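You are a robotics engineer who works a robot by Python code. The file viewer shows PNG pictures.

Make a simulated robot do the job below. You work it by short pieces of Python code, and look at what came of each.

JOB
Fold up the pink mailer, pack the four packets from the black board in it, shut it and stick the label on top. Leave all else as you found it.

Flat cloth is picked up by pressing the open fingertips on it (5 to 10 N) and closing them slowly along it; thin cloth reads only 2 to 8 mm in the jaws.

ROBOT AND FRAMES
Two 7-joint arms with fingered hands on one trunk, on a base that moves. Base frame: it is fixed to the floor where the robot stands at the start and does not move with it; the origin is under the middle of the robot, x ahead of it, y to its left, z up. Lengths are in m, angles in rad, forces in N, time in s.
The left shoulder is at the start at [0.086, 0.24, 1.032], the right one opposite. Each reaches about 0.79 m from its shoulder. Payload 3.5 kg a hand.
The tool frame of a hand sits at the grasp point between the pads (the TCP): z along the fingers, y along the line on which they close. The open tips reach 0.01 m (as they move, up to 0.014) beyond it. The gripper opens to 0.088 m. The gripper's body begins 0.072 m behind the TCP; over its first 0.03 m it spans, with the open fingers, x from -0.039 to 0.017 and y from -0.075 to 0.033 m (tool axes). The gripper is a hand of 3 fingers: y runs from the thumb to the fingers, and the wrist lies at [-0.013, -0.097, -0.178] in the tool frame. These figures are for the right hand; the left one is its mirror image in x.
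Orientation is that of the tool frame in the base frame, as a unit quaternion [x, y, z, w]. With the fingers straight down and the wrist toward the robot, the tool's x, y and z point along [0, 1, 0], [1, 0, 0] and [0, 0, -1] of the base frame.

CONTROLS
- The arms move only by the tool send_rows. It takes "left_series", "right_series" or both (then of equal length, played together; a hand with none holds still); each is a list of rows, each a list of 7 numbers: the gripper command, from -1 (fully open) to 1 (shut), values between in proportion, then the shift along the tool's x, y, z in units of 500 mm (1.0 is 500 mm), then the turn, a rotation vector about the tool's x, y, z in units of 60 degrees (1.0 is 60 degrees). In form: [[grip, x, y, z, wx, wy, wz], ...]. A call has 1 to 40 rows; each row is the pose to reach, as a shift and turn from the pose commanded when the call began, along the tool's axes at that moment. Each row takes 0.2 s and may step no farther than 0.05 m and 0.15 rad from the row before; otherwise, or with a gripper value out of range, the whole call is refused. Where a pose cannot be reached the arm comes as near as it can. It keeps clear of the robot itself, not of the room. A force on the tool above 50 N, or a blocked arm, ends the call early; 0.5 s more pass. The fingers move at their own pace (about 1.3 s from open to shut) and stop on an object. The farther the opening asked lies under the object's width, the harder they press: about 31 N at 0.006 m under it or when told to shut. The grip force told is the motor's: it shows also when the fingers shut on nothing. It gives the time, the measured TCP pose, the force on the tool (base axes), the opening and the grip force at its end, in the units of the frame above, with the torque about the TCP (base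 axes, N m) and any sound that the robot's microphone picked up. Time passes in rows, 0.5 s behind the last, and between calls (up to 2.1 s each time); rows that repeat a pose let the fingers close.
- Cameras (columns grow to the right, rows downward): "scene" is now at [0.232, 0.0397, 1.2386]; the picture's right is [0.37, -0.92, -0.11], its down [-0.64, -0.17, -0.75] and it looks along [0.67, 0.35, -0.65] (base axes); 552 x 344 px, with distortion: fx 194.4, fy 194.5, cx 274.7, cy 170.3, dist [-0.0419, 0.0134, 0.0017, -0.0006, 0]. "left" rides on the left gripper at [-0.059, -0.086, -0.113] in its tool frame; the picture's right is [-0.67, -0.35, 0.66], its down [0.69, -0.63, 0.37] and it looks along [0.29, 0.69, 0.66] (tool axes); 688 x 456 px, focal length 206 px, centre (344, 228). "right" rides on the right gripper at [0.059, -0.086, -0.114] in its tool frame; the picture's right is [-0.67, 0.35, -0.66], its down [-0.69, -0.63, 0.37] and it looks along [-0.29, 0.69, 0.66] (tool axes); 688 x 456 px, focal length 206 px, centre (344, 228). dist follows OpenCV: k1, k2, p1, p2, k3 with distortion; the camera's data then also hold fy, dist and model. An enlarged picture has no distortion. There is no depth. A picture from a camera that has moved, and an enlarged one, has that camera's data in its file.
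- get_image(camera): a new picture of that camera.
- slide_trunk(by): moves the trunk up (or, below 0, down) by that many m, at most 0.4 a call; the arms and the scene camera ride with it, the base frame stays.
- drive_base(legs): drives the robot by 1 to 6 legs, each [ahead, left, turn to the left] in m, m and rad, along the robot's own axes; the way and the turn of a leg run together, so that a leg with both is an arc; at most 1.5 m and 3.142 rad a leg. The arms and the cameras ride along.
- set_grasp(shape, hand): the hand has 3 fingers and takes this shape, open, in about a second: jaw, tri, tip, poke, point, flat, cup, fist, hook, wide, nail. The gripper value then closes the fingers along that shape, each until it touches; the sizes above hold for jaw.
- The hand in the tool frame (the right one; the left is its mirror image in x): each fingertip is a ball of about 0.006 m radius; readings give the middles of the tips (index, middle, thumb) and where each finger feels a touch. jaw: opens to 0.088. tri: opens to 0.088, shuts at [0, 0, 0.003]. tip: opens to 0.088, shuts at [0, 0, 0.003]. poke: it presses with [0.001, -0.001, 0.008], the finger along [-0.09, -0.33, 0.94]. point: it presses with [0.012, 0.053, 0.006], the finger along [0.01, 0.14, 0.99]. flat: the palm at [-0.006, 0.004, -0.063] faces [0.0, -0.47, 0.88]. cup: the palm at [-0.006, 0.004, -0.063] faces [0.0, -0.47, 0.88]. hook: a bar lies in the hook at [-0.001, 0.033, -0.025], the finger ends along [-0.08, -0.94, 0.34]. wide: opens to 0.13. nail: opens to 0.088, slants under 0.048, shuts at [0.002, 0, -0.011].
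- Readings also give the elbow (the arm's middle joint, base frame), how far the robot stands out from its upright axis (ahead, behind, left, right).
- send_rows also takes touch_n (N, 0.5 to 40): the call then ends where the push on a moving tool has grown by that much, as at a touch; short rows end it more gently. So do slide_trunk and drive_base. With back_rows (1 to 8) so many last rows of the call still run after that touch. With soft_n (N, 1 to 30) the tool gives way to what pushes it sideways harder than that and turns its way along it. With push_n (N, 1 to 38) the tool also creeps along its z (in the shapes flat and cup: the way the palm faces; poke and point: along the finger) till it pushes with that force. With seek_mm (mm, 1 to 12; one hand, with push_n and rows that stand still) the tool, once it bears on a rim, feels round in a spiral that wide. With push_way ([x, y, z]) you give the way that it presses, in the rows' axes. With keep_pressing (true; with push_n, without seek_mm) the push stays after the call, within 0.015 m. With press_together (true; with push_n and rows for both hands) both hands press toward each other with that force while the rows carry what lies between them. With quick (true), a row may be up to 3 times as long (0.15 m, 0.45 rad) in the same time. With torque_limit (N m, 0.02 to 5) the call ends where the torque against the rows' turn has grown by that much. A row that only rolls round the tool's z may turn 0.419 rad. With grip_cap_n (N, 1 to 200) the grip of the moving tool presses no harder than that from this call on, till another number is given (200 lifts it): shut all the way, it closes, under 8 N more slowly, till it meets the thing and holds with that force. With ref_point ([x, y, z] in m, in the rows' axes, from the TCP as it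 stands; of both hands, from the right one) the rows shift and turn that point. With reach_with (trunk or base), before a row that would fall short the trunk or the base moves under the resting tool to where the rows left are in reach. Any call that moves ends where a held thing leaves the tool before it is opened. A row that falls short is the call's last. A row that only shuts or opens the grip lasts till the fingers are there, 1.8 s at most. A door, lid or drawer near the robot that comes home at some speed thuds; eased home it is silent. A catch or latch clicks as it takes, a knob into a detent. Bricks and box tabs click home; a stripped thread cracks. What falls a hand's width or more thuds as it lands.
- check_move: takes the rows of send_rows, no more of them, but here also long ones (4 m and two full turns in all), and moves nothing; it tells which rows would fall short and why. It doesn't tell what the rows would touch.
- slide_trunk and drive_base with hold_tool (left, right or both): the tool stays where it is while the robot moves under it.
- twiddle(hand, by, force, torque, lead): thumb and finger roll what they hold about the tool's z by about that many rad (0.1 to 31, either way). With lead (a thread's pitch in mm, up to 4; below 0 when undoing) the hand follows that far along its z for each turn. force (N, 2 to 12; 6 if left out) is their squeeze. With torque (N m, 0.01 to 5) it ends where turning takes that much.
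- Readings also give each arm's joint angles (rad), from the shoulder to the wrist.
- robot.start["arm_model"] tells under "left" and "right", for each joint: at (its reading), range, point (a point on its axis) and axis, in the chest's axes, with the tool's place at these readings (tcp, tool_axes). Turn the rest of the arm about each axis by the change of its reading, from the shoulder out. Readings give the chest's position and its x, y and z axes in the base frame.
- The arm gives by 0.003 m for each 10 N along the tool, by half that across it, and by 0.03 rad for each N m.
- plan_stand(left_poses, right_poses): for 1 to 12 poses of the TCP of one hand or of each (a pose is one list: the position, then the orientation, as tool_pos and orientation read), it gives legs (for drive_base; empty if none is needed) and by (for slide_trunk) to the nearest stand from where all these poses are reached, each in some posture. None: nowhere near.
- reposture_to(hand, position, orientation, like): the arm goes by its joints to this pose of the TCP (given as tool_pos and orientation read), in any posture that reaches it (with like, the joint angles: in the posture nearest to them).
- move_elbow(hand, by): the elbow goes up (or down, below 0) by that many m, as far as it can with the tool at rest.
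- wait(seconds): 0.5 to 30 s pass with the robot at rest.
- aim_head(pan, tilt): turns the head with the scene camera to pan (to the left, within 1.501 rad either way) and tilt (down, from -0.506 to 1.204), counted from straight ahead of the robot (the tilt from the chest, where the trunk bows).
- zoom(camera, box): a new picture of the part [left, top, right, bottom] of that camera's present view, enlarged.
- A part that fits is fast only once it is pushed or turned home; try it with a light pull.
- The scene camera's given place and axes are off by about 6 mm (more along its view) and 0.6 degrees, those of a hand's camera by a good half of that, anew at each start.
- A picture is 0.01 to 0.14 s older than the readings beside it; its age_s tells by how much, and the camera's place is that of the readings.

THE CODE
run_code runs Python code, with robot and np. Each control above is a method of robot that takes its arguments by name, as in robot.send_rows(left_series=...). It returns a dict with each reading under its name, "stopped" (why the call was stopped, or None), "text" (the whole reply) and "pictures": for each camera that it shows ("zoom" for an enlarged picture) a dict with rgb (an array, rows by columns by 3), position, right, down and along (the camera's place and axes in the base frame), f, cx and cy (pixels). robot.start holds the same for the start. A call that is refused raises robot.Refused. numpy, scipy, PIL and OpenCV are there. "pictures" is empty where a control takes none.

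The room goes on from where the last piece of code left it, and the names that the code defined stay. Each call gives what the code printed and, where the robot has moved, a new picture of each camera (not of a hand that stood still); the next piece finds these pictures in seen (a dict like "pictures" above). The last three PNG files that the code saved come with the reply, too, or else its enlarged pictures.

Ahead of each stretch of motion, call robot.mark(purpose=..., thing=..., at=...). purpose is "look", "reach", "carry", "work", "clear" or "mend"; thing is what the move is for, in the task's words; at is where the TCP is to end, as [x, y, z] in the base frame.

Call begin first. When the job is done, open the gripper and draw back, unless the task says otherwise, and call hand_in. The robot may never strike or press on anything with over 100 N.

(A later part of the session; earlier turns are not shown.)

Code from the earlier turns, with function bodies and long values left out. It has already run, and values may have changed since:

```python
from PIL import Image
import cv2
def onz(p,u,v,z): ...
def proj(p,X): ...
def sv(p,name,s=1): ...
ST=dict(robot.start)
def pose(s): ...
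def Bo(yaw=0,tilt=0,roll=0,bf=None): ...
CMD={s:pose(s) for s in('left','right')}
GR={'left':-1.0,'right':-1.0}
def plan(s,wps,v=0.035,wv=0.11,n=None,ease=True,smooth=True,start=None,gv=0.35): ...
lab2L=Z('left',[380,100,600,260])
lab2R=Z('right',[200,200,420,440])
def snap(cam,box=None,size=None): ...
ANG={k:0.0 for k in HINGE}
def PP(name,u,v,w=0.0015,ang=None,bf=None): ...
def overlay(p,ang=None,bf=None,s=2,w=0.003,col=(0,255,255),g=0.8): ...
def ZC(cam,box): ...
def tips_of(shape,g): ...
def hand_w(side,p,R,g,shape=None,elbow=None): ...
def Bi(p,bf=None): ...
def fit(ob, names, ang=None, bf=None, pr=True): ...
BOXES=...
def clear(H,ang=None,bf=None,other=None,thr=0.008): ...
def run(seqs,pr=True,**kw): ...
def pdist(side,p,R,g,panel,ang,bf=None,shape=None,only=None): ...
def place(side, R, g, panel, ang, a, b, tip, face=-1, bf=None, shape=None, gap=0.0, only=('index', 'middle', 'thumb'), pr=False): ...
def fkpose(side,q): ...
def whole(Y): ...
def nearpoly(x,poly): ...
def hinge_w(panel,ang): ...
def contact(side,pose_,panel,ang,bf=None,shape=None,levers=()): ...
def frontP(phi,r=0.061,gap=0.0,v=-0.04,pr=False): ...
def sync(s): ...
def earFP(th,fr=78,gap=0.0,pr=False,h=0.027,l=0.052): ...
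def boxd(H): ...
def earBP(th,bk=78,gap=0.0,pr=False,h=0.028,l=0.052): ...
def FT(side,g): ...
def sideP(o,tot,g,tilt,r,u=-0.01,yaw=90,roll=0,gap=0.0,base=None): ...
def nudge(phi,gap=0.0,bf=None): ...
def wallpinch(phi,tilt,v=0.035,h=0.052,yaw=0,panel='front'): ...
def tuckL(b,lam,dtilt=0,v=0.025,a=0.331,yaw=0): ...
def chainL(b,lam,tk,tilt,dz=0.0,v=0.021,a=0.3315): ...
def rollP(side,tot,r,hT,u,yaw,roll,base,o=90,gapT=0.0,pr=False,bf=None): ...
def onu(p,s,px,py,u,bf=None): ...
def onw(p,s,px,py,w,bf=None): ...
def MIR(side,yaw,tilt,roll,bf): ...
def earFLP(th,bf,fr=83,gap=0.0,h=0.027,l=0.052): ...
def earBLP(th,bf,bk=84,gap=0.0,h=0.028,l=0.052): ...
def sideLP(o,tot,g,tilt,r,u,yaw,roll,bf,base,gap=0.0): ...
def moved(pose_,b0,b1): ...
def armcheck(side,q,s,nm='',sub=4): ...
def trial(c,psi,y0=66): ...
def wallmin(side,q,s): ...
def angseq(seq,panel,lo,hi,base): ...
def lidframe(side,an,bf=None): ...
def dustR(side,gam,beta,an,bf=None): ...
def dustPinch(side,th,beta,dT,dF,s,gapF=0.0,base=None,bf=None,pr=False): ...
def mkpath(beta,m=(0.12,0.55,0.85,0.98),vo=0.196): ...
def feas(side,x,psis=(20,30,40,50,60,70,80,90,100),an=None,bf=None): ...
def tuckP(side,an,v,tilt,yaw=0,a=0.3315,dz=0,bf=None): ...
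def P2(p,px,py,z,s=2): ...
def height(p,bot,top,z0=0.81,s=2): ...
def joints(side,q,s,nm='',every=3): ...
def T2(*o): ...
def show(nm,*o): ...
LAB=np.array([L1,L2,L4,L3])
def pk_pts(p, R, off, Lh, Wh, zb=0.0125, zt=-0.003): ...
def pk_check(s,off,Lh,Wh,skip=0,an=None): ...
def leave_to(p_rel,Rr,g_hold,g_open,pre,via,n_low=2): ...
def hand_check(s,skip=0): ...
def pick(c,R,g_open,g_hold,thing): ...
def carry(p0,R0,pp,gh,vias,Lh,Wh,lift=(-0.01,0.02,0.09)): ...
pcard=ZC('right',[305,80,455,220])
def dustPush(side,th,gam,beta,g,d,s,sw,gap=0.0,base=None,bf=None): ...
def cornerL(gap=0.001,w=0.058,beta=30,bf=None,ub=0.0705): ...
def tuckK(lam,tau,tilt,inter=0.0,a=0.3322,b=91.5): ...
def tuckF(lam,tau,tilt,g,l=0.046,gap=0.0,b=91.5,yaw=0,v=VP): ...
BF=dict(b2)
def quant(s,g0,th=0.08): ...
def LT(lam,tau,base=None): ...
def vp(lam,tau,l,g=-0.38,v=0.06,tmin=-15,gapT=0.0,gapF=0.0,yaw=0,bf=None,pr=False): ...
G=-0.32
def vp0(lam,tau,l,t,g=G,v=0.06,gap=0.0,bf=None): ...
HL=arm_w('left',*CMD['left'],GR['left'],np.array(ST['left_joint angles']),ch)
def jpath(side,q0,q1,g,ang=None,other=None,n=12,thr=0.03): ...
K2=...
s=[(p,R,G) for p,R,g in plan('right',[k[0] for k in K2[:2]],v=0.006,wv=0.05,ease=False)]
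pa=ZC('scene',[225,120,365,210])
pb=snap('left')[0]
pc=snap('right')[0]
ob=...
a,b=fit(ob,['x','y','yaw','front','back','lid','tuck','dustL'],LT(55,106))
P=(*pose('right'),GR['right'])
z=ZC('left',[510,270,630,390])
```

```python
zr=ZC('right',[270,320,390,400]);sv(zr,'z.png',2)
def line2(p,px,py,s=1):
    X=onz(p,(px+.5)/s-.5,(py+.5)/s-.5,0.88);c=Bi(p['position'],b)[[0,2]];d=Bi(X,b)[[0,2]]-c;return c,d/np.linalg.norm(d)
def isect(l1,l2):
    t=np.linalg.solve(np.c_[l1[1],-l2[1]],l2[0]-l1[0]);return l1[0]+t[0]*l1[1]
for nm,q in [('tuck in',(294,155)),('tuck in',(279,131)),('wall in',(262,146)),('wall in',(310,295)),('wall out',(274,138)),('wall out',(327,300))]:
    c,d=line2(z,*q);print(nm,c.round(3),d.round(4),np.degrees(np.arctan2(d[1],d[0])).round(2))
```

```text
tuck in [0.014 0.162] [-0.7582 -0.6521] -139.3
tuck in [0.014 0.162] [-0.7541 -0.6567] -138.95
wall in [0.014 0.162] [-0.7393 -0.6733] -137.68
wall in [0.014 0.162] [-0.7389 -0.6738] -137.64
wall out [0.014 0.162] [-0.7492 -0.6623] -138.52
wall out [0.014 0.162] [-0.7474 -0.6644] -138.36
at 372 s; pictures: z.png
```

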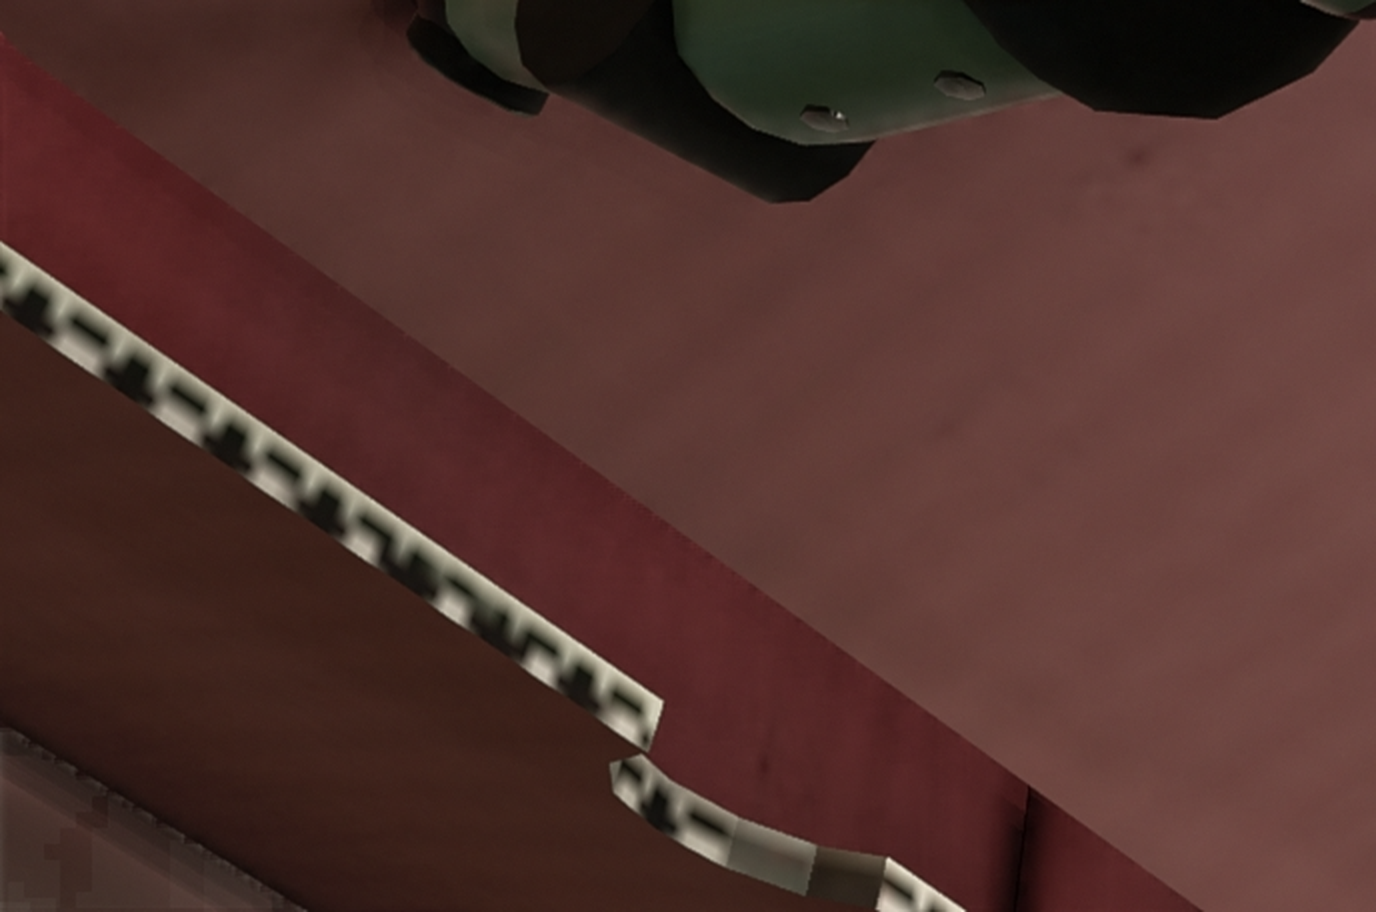

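```python
Wi=isect(line2(z,310,295),line2(zr,330,469,2));Wo=isect(line2(z,327,300),line2(zr,330,535,2))
Ti=isect(line2(z,294,155),line2(zr,400,330,2))
print('wall in',Wi.round(4),'wall out',Wo.round(4),'tuck tip',Ti.round(4),line2(zr,400,330,2))
for lam,tau in[(55,104),(55,106),(56,104),(56,106)]:
    an=LT(lam,tau,a);print(lam,tau,Bi(PP('tuck',0.3525,0,0,an,b),b).round(4))
```

```text
wall in [-0.0764  0.0793] wall out [-0.0792  0.0789] tuck tip [-0.0717  0.0881] (array([-0.1387,  0.2205]), array([ 0.4519, -0.8921]))
55 104 [-0.0711  0.      0.0884]
55 106 [-0.0687  0.      0.0874]
56 104 [-0.0712 -0.      0.086 ]
56 106 [-0.0689  0.      0.0851]
at 372 s; pictures: none, as the robot has not moved
```

```python
ANG.update(a);BF.update(b)
K3=[vp(*k,g=G,v=0.063,gapT=-0.002,gapF=-0.001,pr=True) for k in [(59,108,0.043),(63,108,0.042),(67,106,0.041)]]
print(Bi(CMD['right'][0]).round(4))
s=[(p,R,G) for p,R,g in plan('right',[k[0] for k in K3],v=0.005,wv=0.05,ease=False)]
joints('right',ST['right_joint angles'],s,'close')
print(clear(hand_w('right',*s[-1]),K3[-1][1],thr=0.01))
r=run({'right':s},touch_n=6)
pa=ZC('scene',[225,120,365,210]);pb=snap('left')[0];pc=snap('right')[0]
sv(pc,'c.png',2);sv(pb,'b.png',2)
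```

```text
59 108 tilt 14.3 gapF -0.001 tcp [-0.03   0.063  0.117] thumb [-0.064  0.063  0.107] tip [-0.067 -0.     0.077] 
      thumb2[6] at [0.323 0.063] N [ 0.97  0.   -0.22] levers [] | index2[6] at [0.222 0.068] N [-0.52  0.   -0.86] levers []
63 108 tilt 17.2 gapF -0.001 tcp [-0.032  0.063  0.111] thumb [-0.065  0.063  0.099] tip [-0.066  0.     0.068] 
      thumb2[6] at [0.322 0.063] N [ 0.99  0.   -0.16] levers [] | index2[6] at [0.221 0.068] N [-0.45  0.   -0.89] levers []
67 106 tilt 20.4 gapF -0.001 tcp [-0.035  0.063  0.105] thumb [-0.067  0.063  0.091] tip [-0.068  0.     0.059] 
      thumb2[6] at [0.321 0.063] N [ 0.99  0.   -0.12] levers [] | index2[6] at [0.222 0.068] N [-0.39  0.   -0.92] levers []
[-0.0306  0.0629  0.1259]
close n 5 end [ 1.06  0.44 -1.25  2.05  0.83 -2.27  2.37] elb [ 0.63 -0.07  1.01] margin 0.47 j 4 dq 0.05 {'dispenser': 59, 'label': 68, 'board': 119, 'card': 242}
{'thumb2-front': 8, 'index2-lid': -1, 'middle2-lid': -1, 'thumb2-tuck': -2}
t 373.3 stopped: None
  left [0.665, 0.3292, 0.8589] F [0.4, -0.2, -0.2] M [0.01, 0.0, 0.05] w 0.0663 0.0 elb [0.3173, 0.4557, 0.9783] q [0.86, 0.44, -0.55, 1.0, 2.26, -1.35, 0.16]
  right [0.6125, 0.2543, 0.9058] F [-1.3, -1.2, 3.1] M [0.01, -0.03, 0.04] w 0.0595 0.1 elb [0.6288, -0.0677, 1.0066] q [1.04, 0.44, -1.24, 2.08, 0.83, -2.32, 2.38]
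  | left_touch: [[-0.0062, 0.0371, 0.0061], -, -]
  | right_touch: [[0.0046, 0.0331, 0.0065], [-0.0101, 0.0331, 0.0065], [0.0, -0.032, 0.0046]]
  | right joints allow a turn about the tool's z of: [0.873, -1.92]
  | stops so far: 1
at 373 s; pictures: scene, right, c.png, b.png
```

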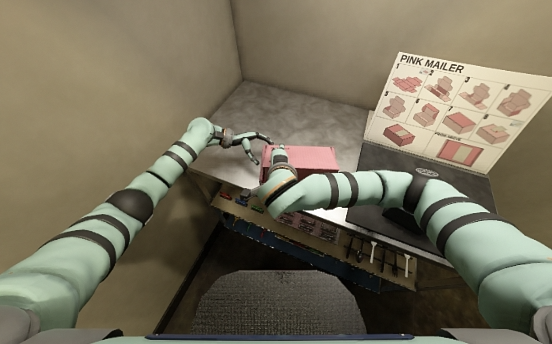

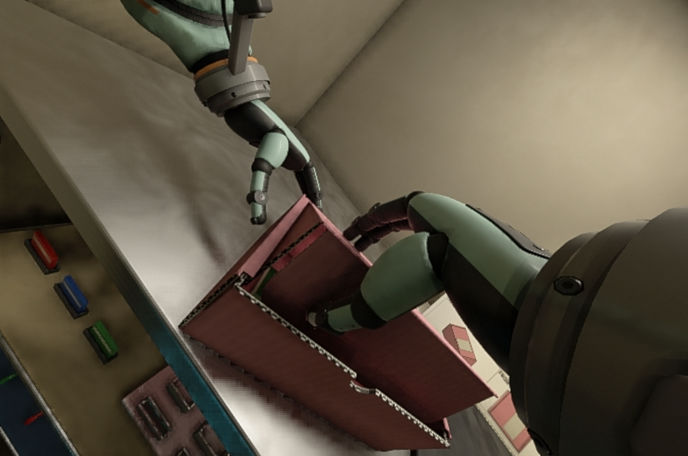

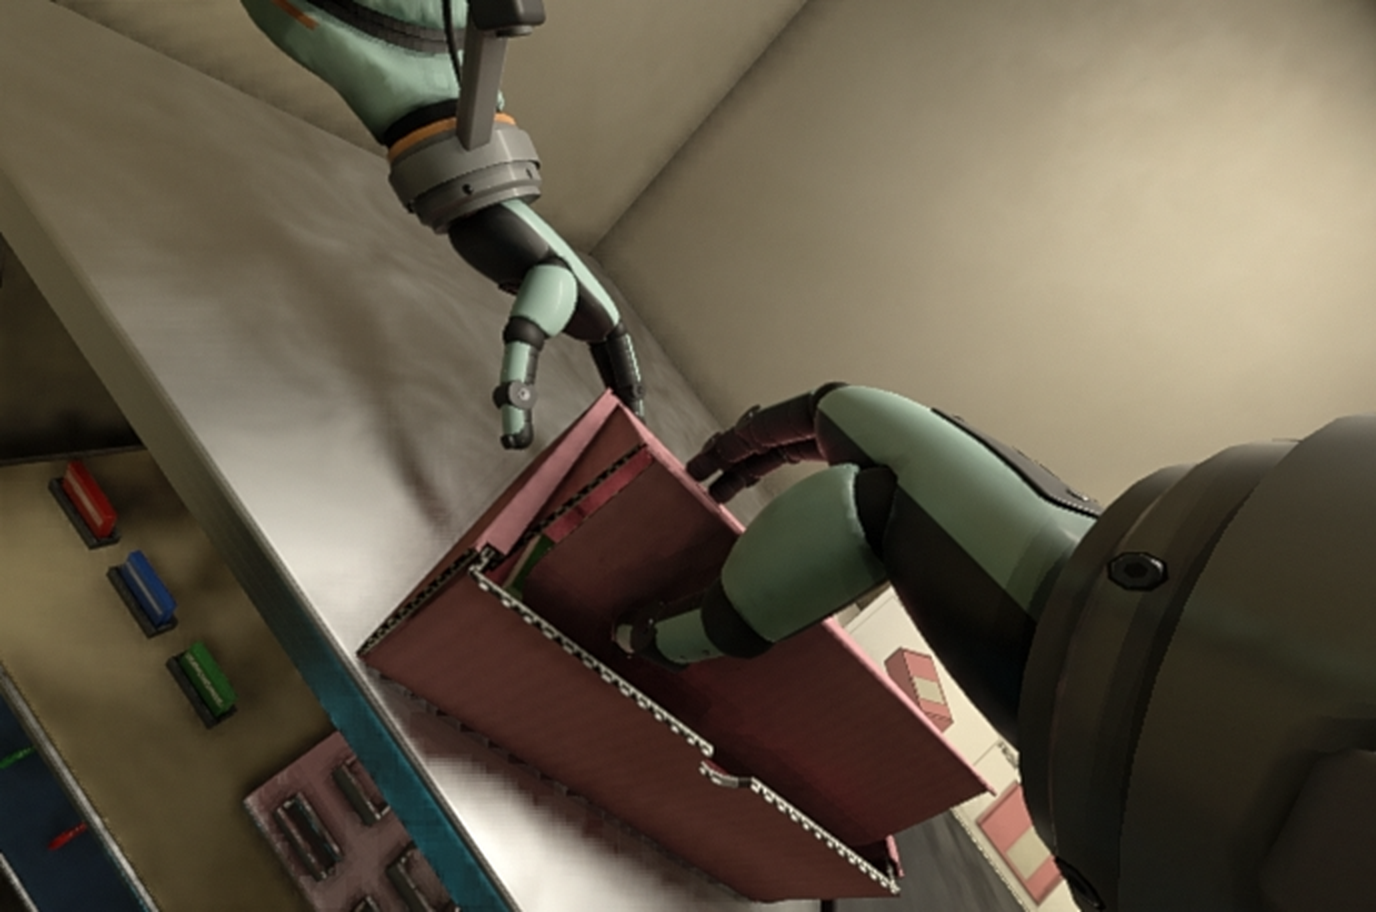

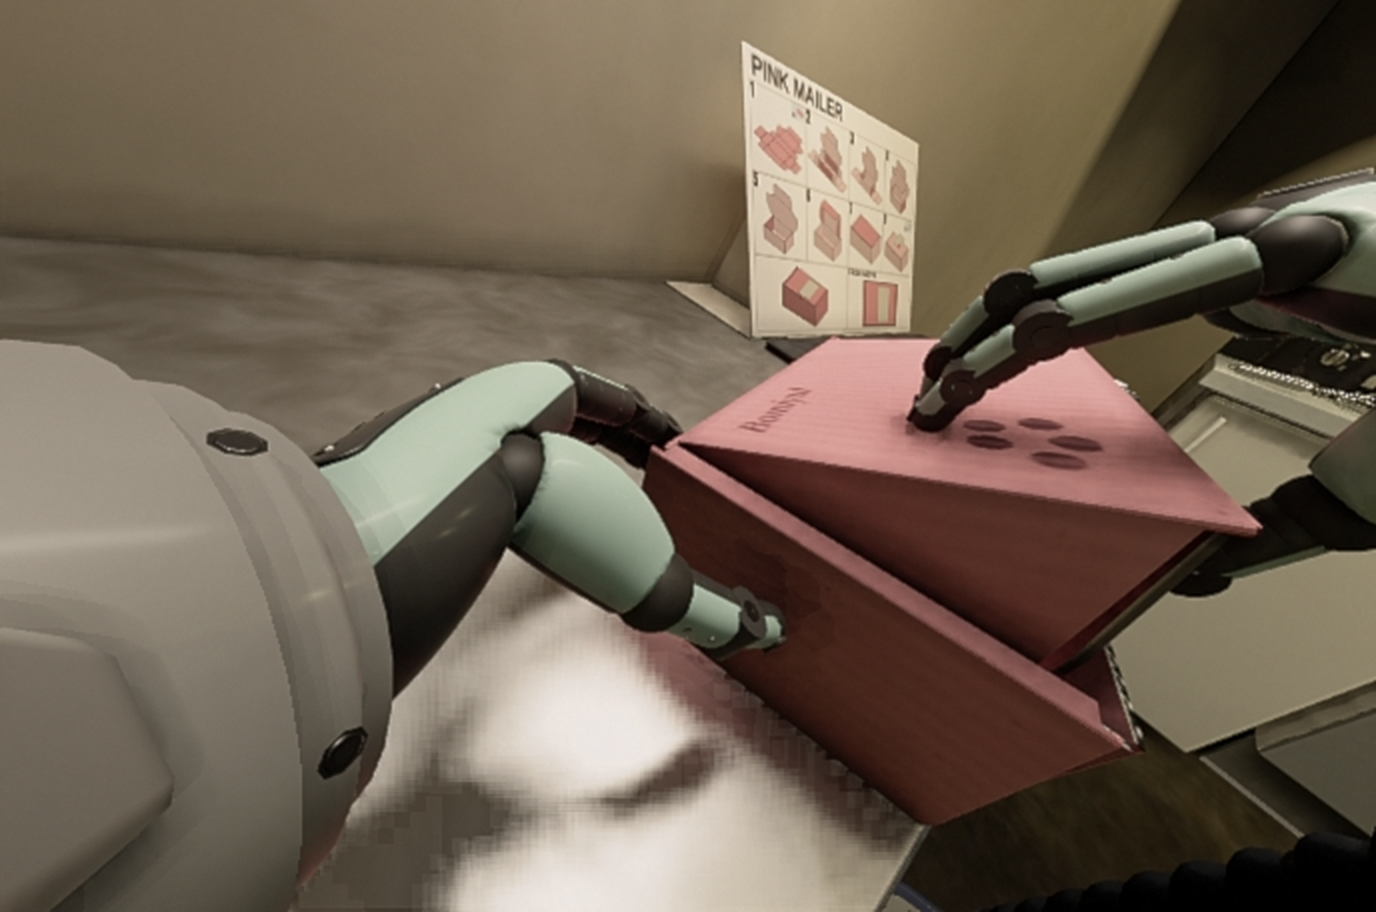

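```python
def lidpress(lam,t,g,a_=0.224,v=0.063,gap=-0.001):
    an=LT(lam,min(106,180-lam+2) if lam>76 else 103);return place('right',Bo(0,t,0),g,'lid',an,a_,v,FT('right',g),gap=gap,only=('index','middle')),an
K4=[lidpress(68,14,-0.6),lidpress(70,9,-0.85),lidpress(78,6,-0.85),lidpress(86,5,-0.85),lidpress(92.5,5,-0.85)]
for P,an in K4: print(Bi(P[0]).round(3),Bi(P[0]+P[1]@tips_of('jaw',P[2])[2]).round(3),clear(hand_w('right',*P),an,other=HL,thr=0.012))
s=quant(plan('right',[k[0] for k in K4],v=0.005,wv=0.05,gv=0.15,ease=False),G)
print([round(x[2],2) for x in s]);joints('right',ST['right_joint angles'],s,'home')
robot.mark(purpose='work',thing='lid of the pink mailer (press it home)',at=[float(x) for x in s[-1][0]])
r=run({'right':s},touch_n=9)
P=(*pose('right'),GR['right']);print('fingertips',Bi(P[0]+P[1]@FT('right',P[2])).round(4))
pa=ZC('scene',[225,120,365,210]);pb=snap('left')[0];pc=snap('right')[0]
sv(pa,'a.png',2);sv(pc,'c.png',2);sv(pb,'b.png',2)
```

```text
[-0.044  0.065  0.107] [-0.084  0.065  0.095] {'thumb2-front': 10, 'index2-lid': -1, 'middle2-lid': -1}
[-0.051  0.065  0.107] [-0.097  0.065  0.098] {'index2-lid': -1, 'middle2-lid': -1}
[-0.055  0.065  0.099] [-0.101  0.065  0.093] {'index2-lid': -1, 'middle2-lid': -1}
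[-0.058  0.065  0.089] [-0.104  0.065  0.084] {'index2-lid': -1, 'middle2-lid': -1}
[-0.058  0.065  0.081] [-0.105  0.065  0.075] {'index2-lid': -1, 'middle2-lid': -1}
[np.float64(-0.44), np.float64(-0.56), np.float64(-0.69), np.float64(-0.85), np.float64(-0.85), np.float64(-0.85), np.float64(-0.85), np.float64(-0.85), np.float64(-0.85), np.float64(-0.85)]
home n 10 end [ 1.    0.41 -1.14  2.01  1.07 -2.28  2.31] elb [ 0.62 -0.07  1.  ] margin 0.46 j 4 dq 0.06 {'dispenser': 47, 'label': 59, 'board': 106, 'card': 250}
t 375.8 stopped: None
  left [0.6646, 0.3293, 0.8588] F [-0.7, 0.9, 0.4] M [-0.01, -0.01, -0.03] w 0.0663 0.0 elb [0.3173, 0.4557, 0.9783] q [0.86, 0.44, -0.55, 1.0, 2.26, -1.35, 0.16]
  right [0.592, 0.2468, 0.8818] F [0.3, -0.2, 5.5] M [0.04, -0.27, -0.06] w 0.0806 0.0 elb [0.6197, -0.0643, 0.9947] q [0.98, 0.4, -1.12, 2.04, 1.07, -2.33, 2.33]
  | right_touch: [[0.0056, 0.0436, 0.0085], [-0.0077, 0.0493, 0.009], -]
  | right joints allow a turn about the tool's z of: [0.349, -5.76]
  | stops so far: 1
fingertips [-0.0125  0.0641  0.0837]
at 376 s; pictures: scene, right, a.png, c.png, b.png
```

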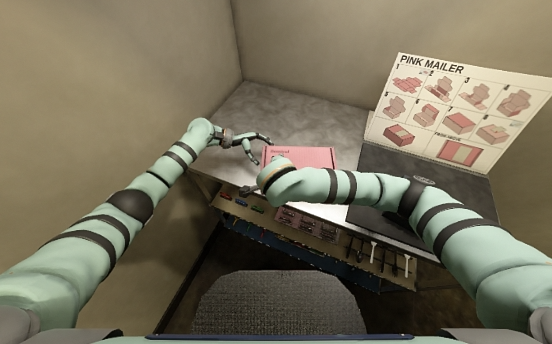

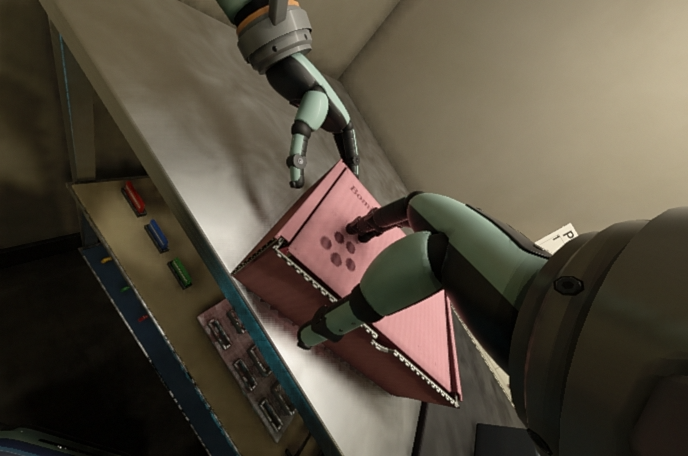

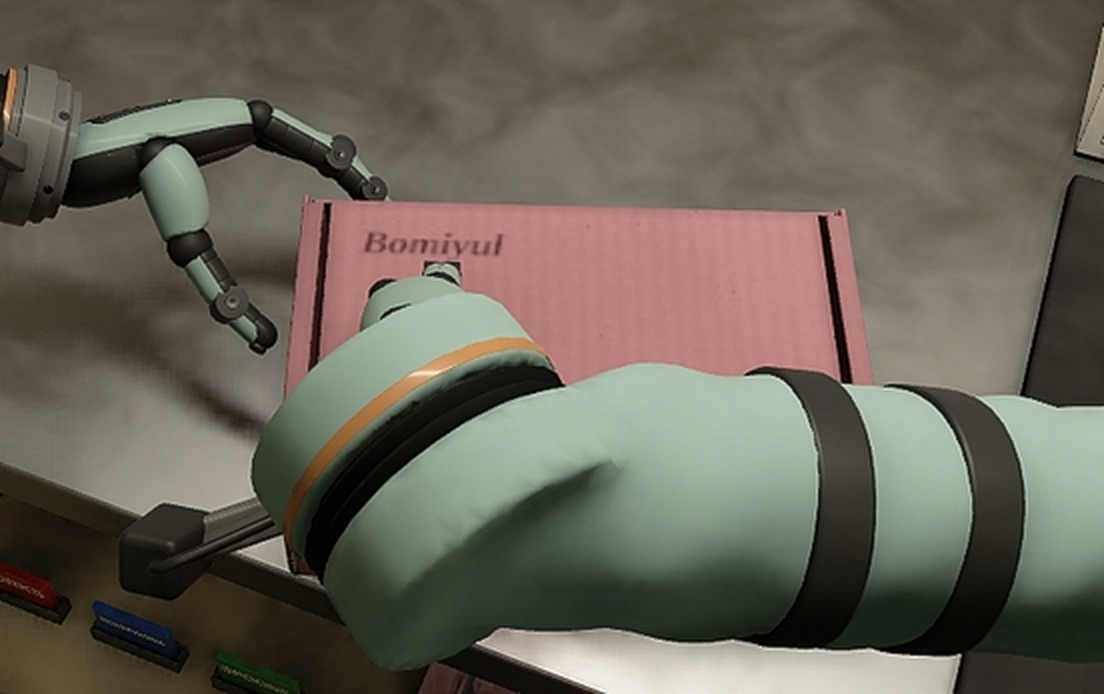

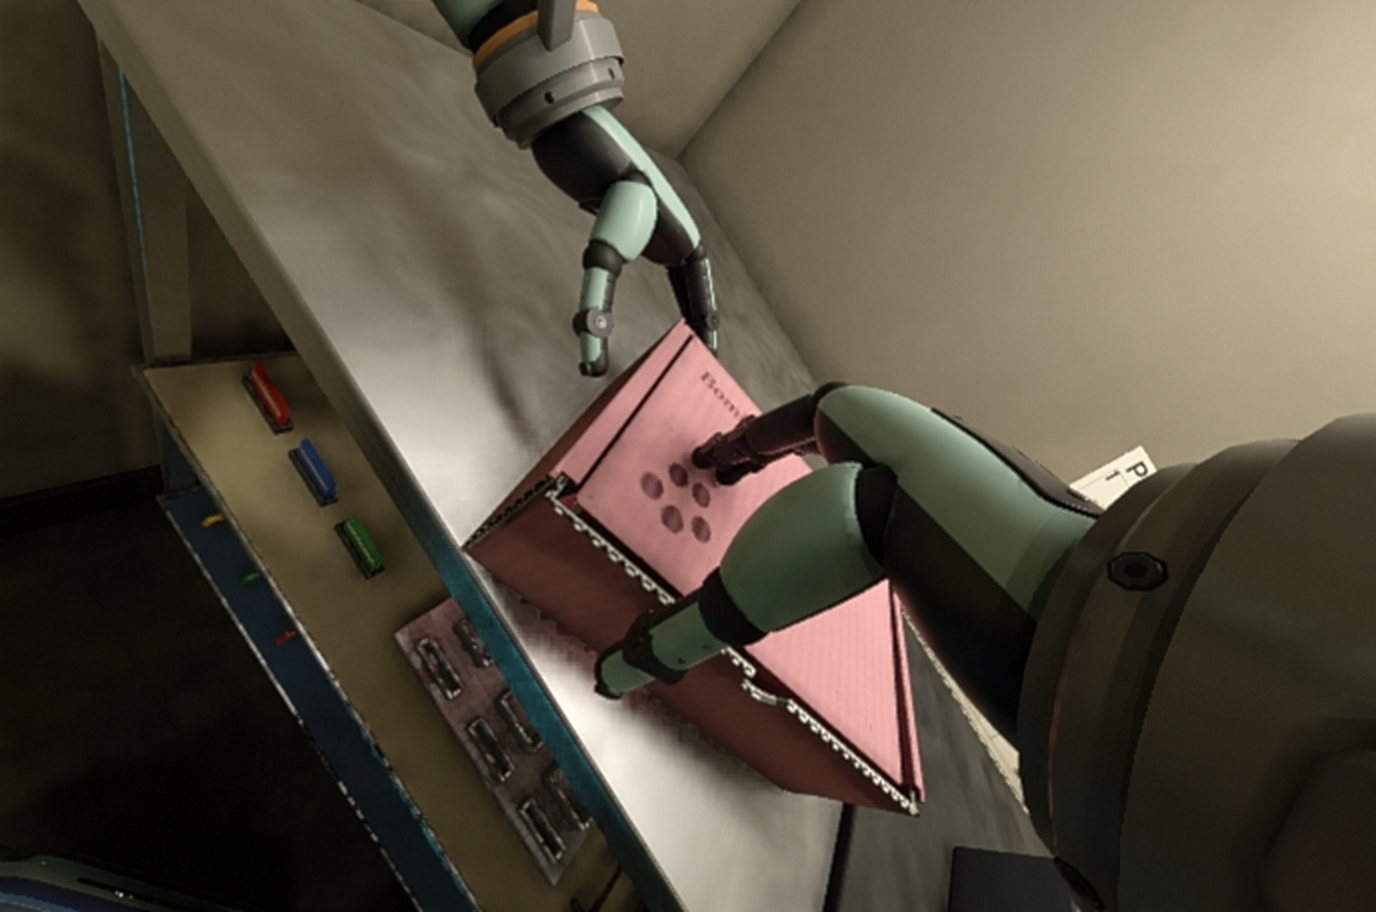

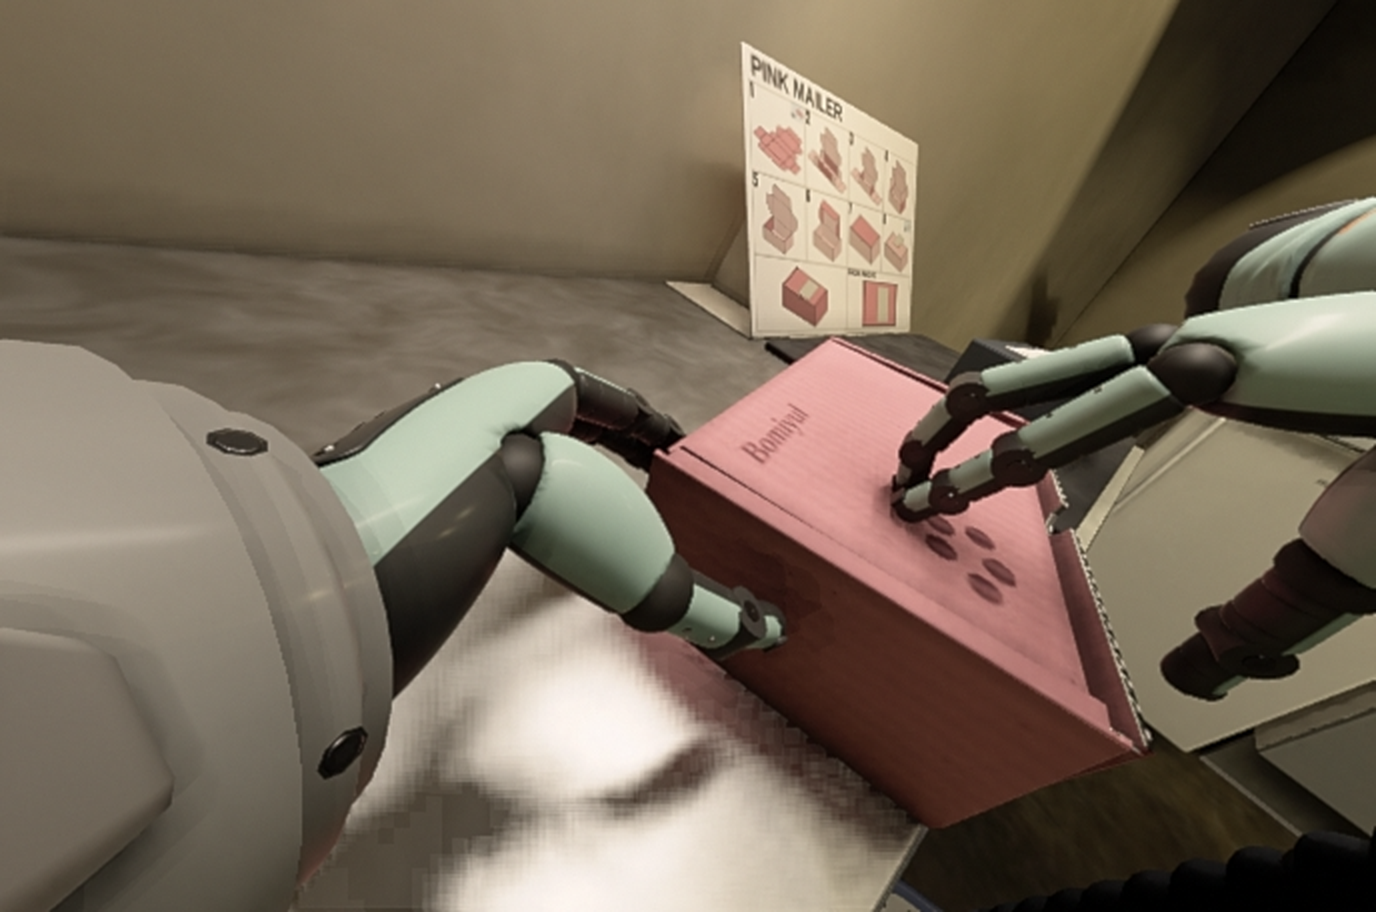

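```python
print(type(pcard), pcard['rgb'].shape if isinstance(pcard,dict) else None)
sv(pcard,'a.png',2)
z1=ZC('scene',[370,120,490,195]);sv(z1,'b.png',2)
print(LAB,BOXES)
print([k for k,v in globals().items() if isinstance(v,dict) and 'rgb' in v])
```

```text
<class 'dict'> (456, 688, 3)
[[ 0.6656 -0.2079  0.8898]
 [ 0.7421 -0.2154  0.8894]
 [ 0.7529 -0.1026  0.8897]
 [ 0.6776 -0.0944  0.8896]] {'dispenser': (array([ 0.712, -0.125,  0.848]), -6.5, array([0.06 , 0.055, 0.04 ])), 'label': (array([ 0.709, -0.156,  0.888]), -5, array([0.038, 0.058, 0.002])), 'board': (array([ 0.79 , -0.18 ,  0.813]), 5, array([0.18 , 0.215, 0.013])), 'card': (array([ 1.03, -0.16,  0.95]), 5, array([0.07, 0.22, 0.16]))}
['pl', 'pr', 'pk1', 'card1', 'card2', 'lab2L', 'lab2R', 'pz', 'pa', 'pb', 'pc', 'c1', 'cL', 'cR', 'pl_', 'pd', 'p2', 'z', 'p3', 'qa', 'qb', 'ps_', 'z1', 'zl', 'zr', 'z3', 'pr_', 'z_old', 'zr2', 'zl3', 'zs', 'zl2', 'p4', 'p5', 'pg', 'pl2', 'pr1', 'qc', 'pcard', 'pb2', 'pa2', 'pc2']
at 376 s; pictures: a.png, b.png
```

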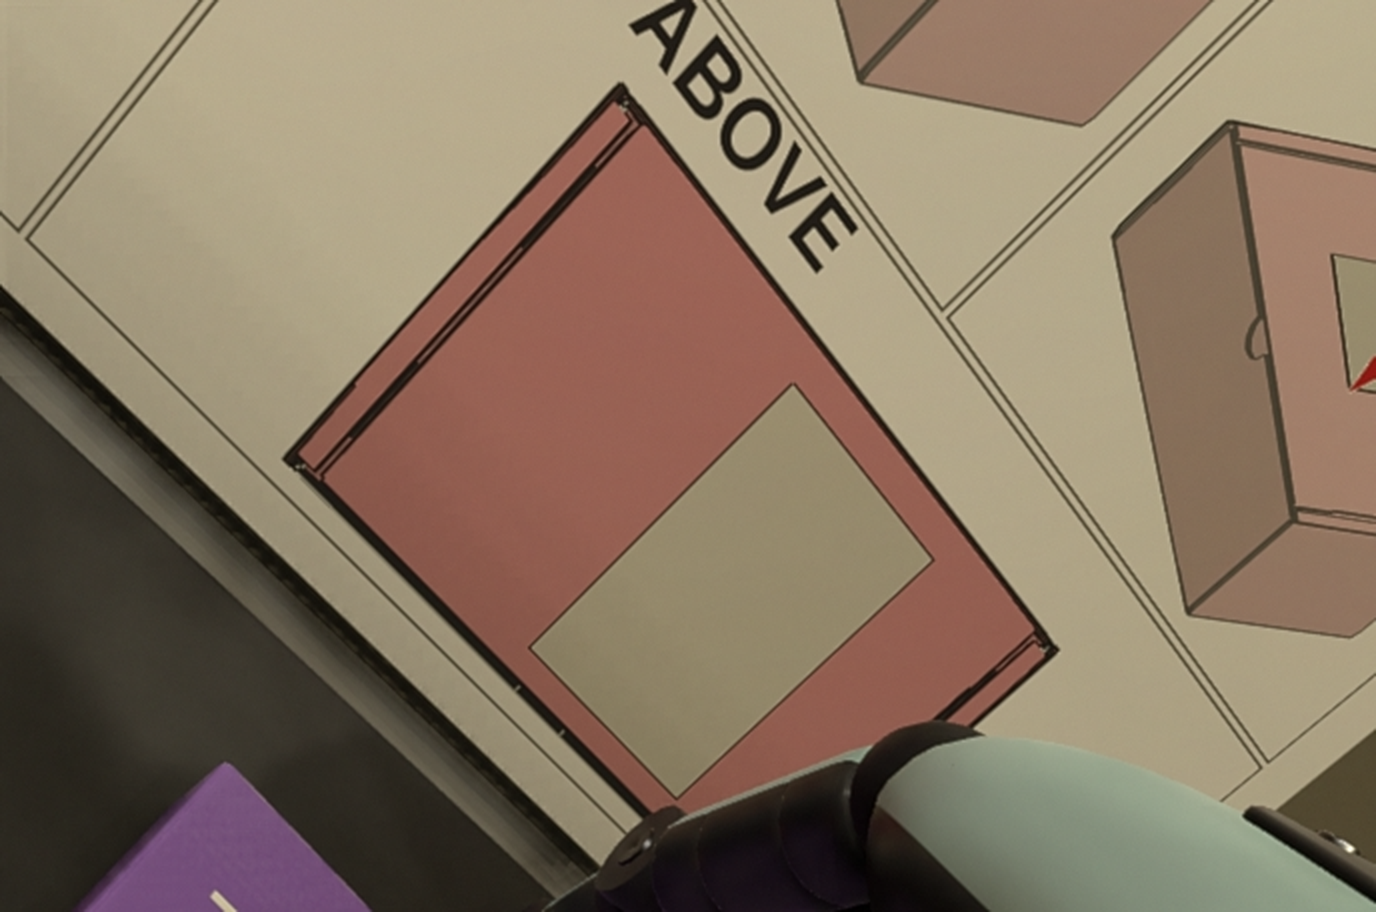

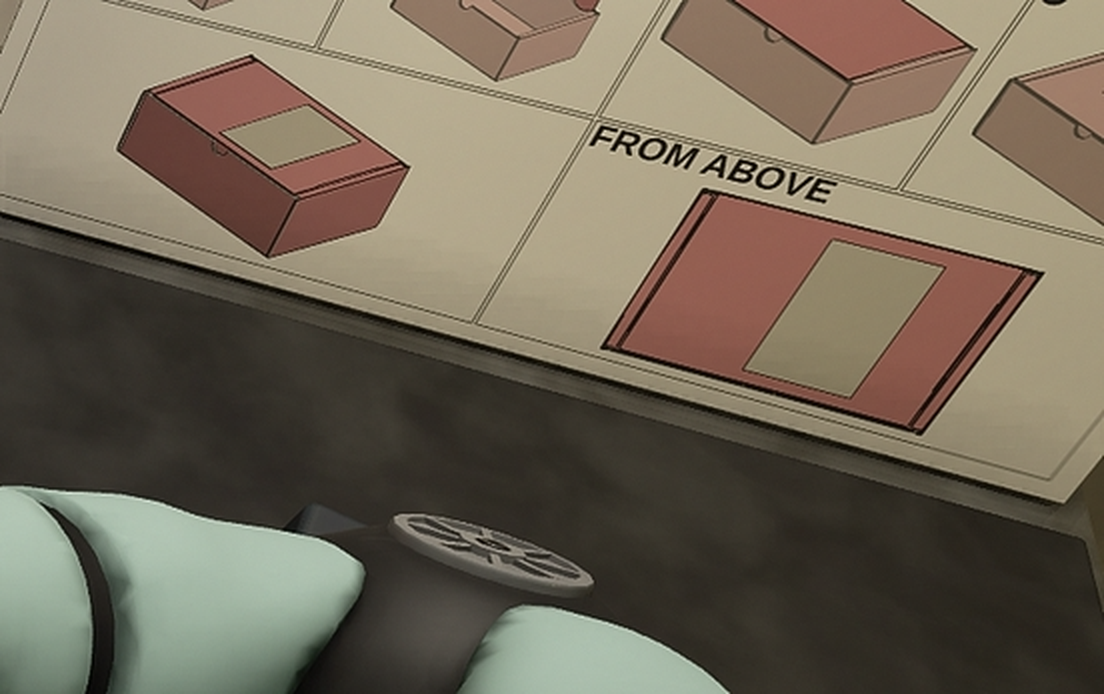

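```python
Hh=cv2.getPerspectiveTransform(np.float32([[703,189],[1044,272],[922,435],[601,347]]),np.float32([[.0705,.1145],[.0705,-.1145],[-.0705,-.1145],[-.0705,.1145]]))
Lc=cv2.perspectiveTransform(np.float32([[[832,239],[945,267],[852,398],[743,369]]]),Hh)[0];print(Lc.round(4),Lc.mean(0))
sv(lab2L,'a.png',2);sv(lab2R,'b.png',2)
for k in ['pl','pr','pk1','lab2L','lab2R','pz','c1','cL','cR','pl_','pd','p2','p3','qa','qb','ps_','zl','z3','pr_','z_old','zr2','zl3','zs','zl2','p4','p5','pg','pl2','pr1','qc']:
    p=globals()[k];uv=proj(p,LAB);ok=((LAB.mean(0)-p['position'])@p['along']>0) and (uv>0).all() and (uv<[p['rgb'].shape[1],p['rgb'].shape[0]]).all()
    if ok: print(k,np.round(p['position'],2),round(p['f']),uv.round(0).tolist())
```

```text
[[ 0.057   0.0175]
 [ 0.0569 -0.0582]
 [-0.057  -0.0591]
 [-0.0575  0.0173]] [-0.0002 -0.0207]
pk1 [0.15 0.04 1.4 ] 788 [[342.0, 224.0], [332.0, 154.0], [177.0, 111.0], [170.0, 172.0]]
lab2L [0.39 0.01 0.98] 587 [[357.0, 57.0], [264.0, 96.0], [122.0, 242.0], [171.0, 245.0]]
lab2R [ 0.43 -0.21  1.  ] 392 [[360.0, 238.0], [400.0, 217.0], [321.0, 109.0], [267.0, 98.0]]
c1 [0.14 0.04 1.39] 788 [[352.0, 212.0], [342.0, 143.0], [186.0, 101.0], [179.0, 161.0]]
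cL [0.39 0.01 0.98] 587 [[369.0, 48.0], [274.0, 89.0], [130.0, 235.0], [180.0, 237.0]]
cR [ 0.43 -0.21  1.  ] 392 [[362.0, 243.0], [401.0, 221.0], [322.0, 112.0], [268.0, 102.0]]
pd [0.33 0.11 1.36] 593 [[356.0, 276.0], [367.0, 200.0], [225.0, 137.0], [204.0, 201.0]]
p2 [0.33 0.11 1.36] 680 [[373.0, 314.0], [385.0, 228.0], [224.0, 156.0], [200.0, 228.0]]
qa [0.33 0.11 1.36] 567 [[341.0, 249.0], [352.0, 178.0], [217.0, 117.0], [197.0, 178.0]]
qb [ 0.72 -0.36  1.01] 369 [[327.0, 69.0], [436.0, 201.0], [508.0, 132.0], [441.0, 41.0]]
ps_ [0.33 0.11 1.36] 194 [[452.0, 227.0], [456.0, 203.0], [412.0, 182.0], [406.0, 203.0]]
pg [0.33 0.11 1.36] 544 [[298.0, 222.0], [307.0, 153.0], [178.0, 95.0], [159.0, 153.0]]
at 376 s; pictures: a.png, b.png
```

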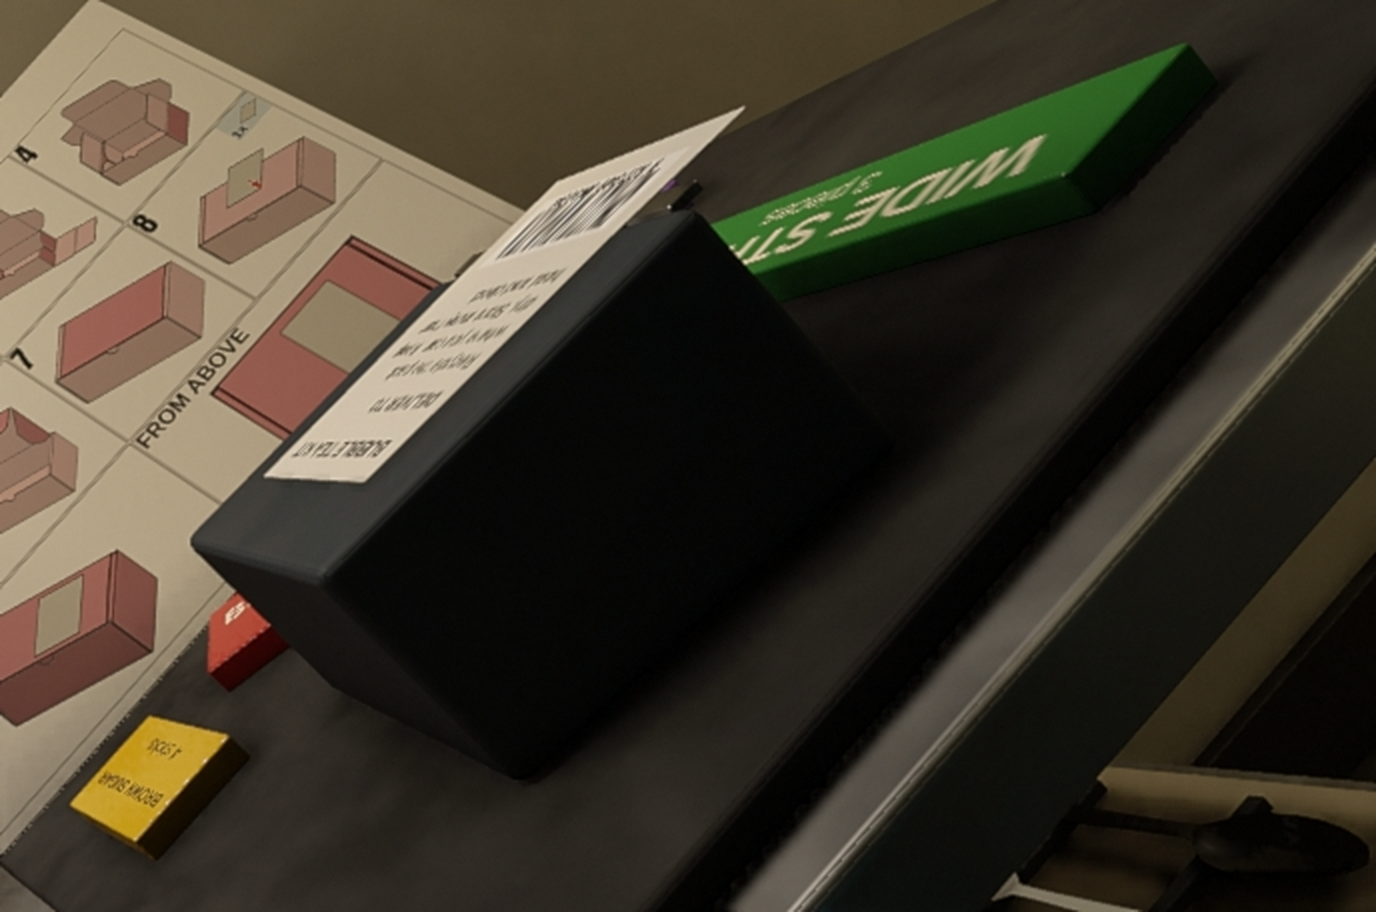

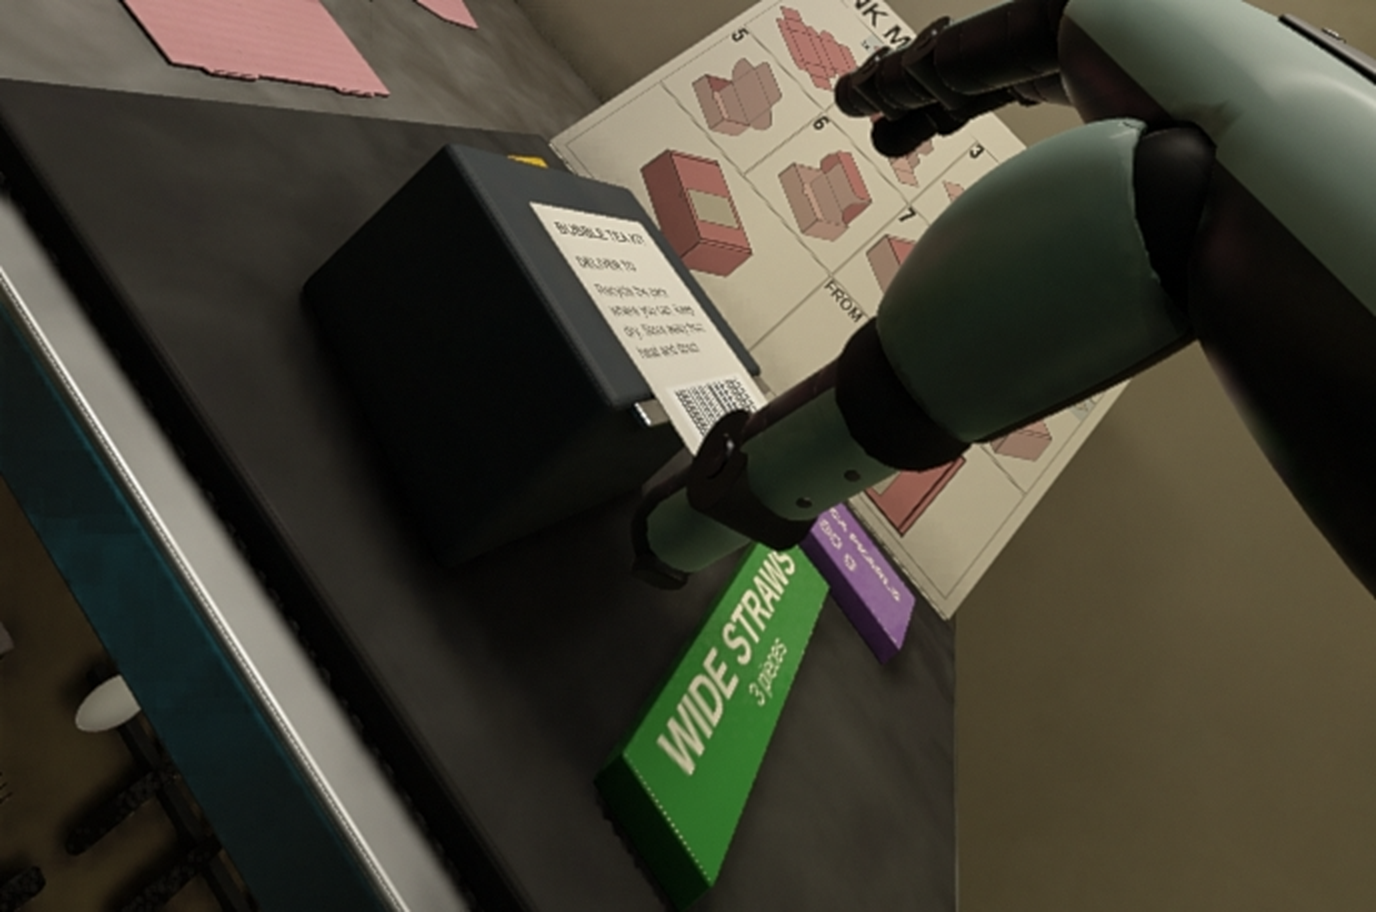

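```python
p,R=CMD['right']
s=plan('right',[(p+[0,0,0.012],R,GR['right']),(p+[0.002,-0.008,0.055],R,GR['right'])],v=0.015,ease=False)
joints('right',ST['right_joint angles'],s,'lift')
robot.mark(purpose='clear',thing='lid of the pink mailer',at=[float(x) for x in s[-1][0]])
r=run({'right':s})
pa=ZC('scene',[225,120,365,210]);pb=snap('left')[0];pc=snap('right')[0]
sv(pa,'a.png',2);sv(pc,'c.png',2);sv(pb,'b.png',2)
```

```text
lift n 4 end [ 1.03  0.4  -0.99  2.1   1.32 -2.55  2.41] elb [ 0.63 -0.06  1.01] margin 0.32 j 6 dq 0.08 {'dispenser': 47, 'label': 61, 'board': 105, 'card': 253}
t 377.1 stopped: None
  left [0.6647, 0.3293, 0.8589] F [0.8, -0.2, 0.1] M [0.01, 0.03, -0.01] w 0.0655 0.0 elb [0.3214, 0.4562, 0.9805] q [0.86, 0.44, -0.55, 1.0, 2.26, -1.35, 0.16]
  right [0.5947, 0.2376, 0.9353] F [-0.2, -0.7, 0.4] M [0.01, 0.01, -0.02] w 0.0806 0.1 elb [0.6248, -0.0564, 1.0054] q [1.02, 0.39, -1.0, 2.12, 1.35, -2.6, 2.46]
  | right joints allow a turn about the tool's z of: [0.0, -5.934]
  | stops so far: 1
at 377 s; pictures: scene, right, a.png, c.png, b.png
```

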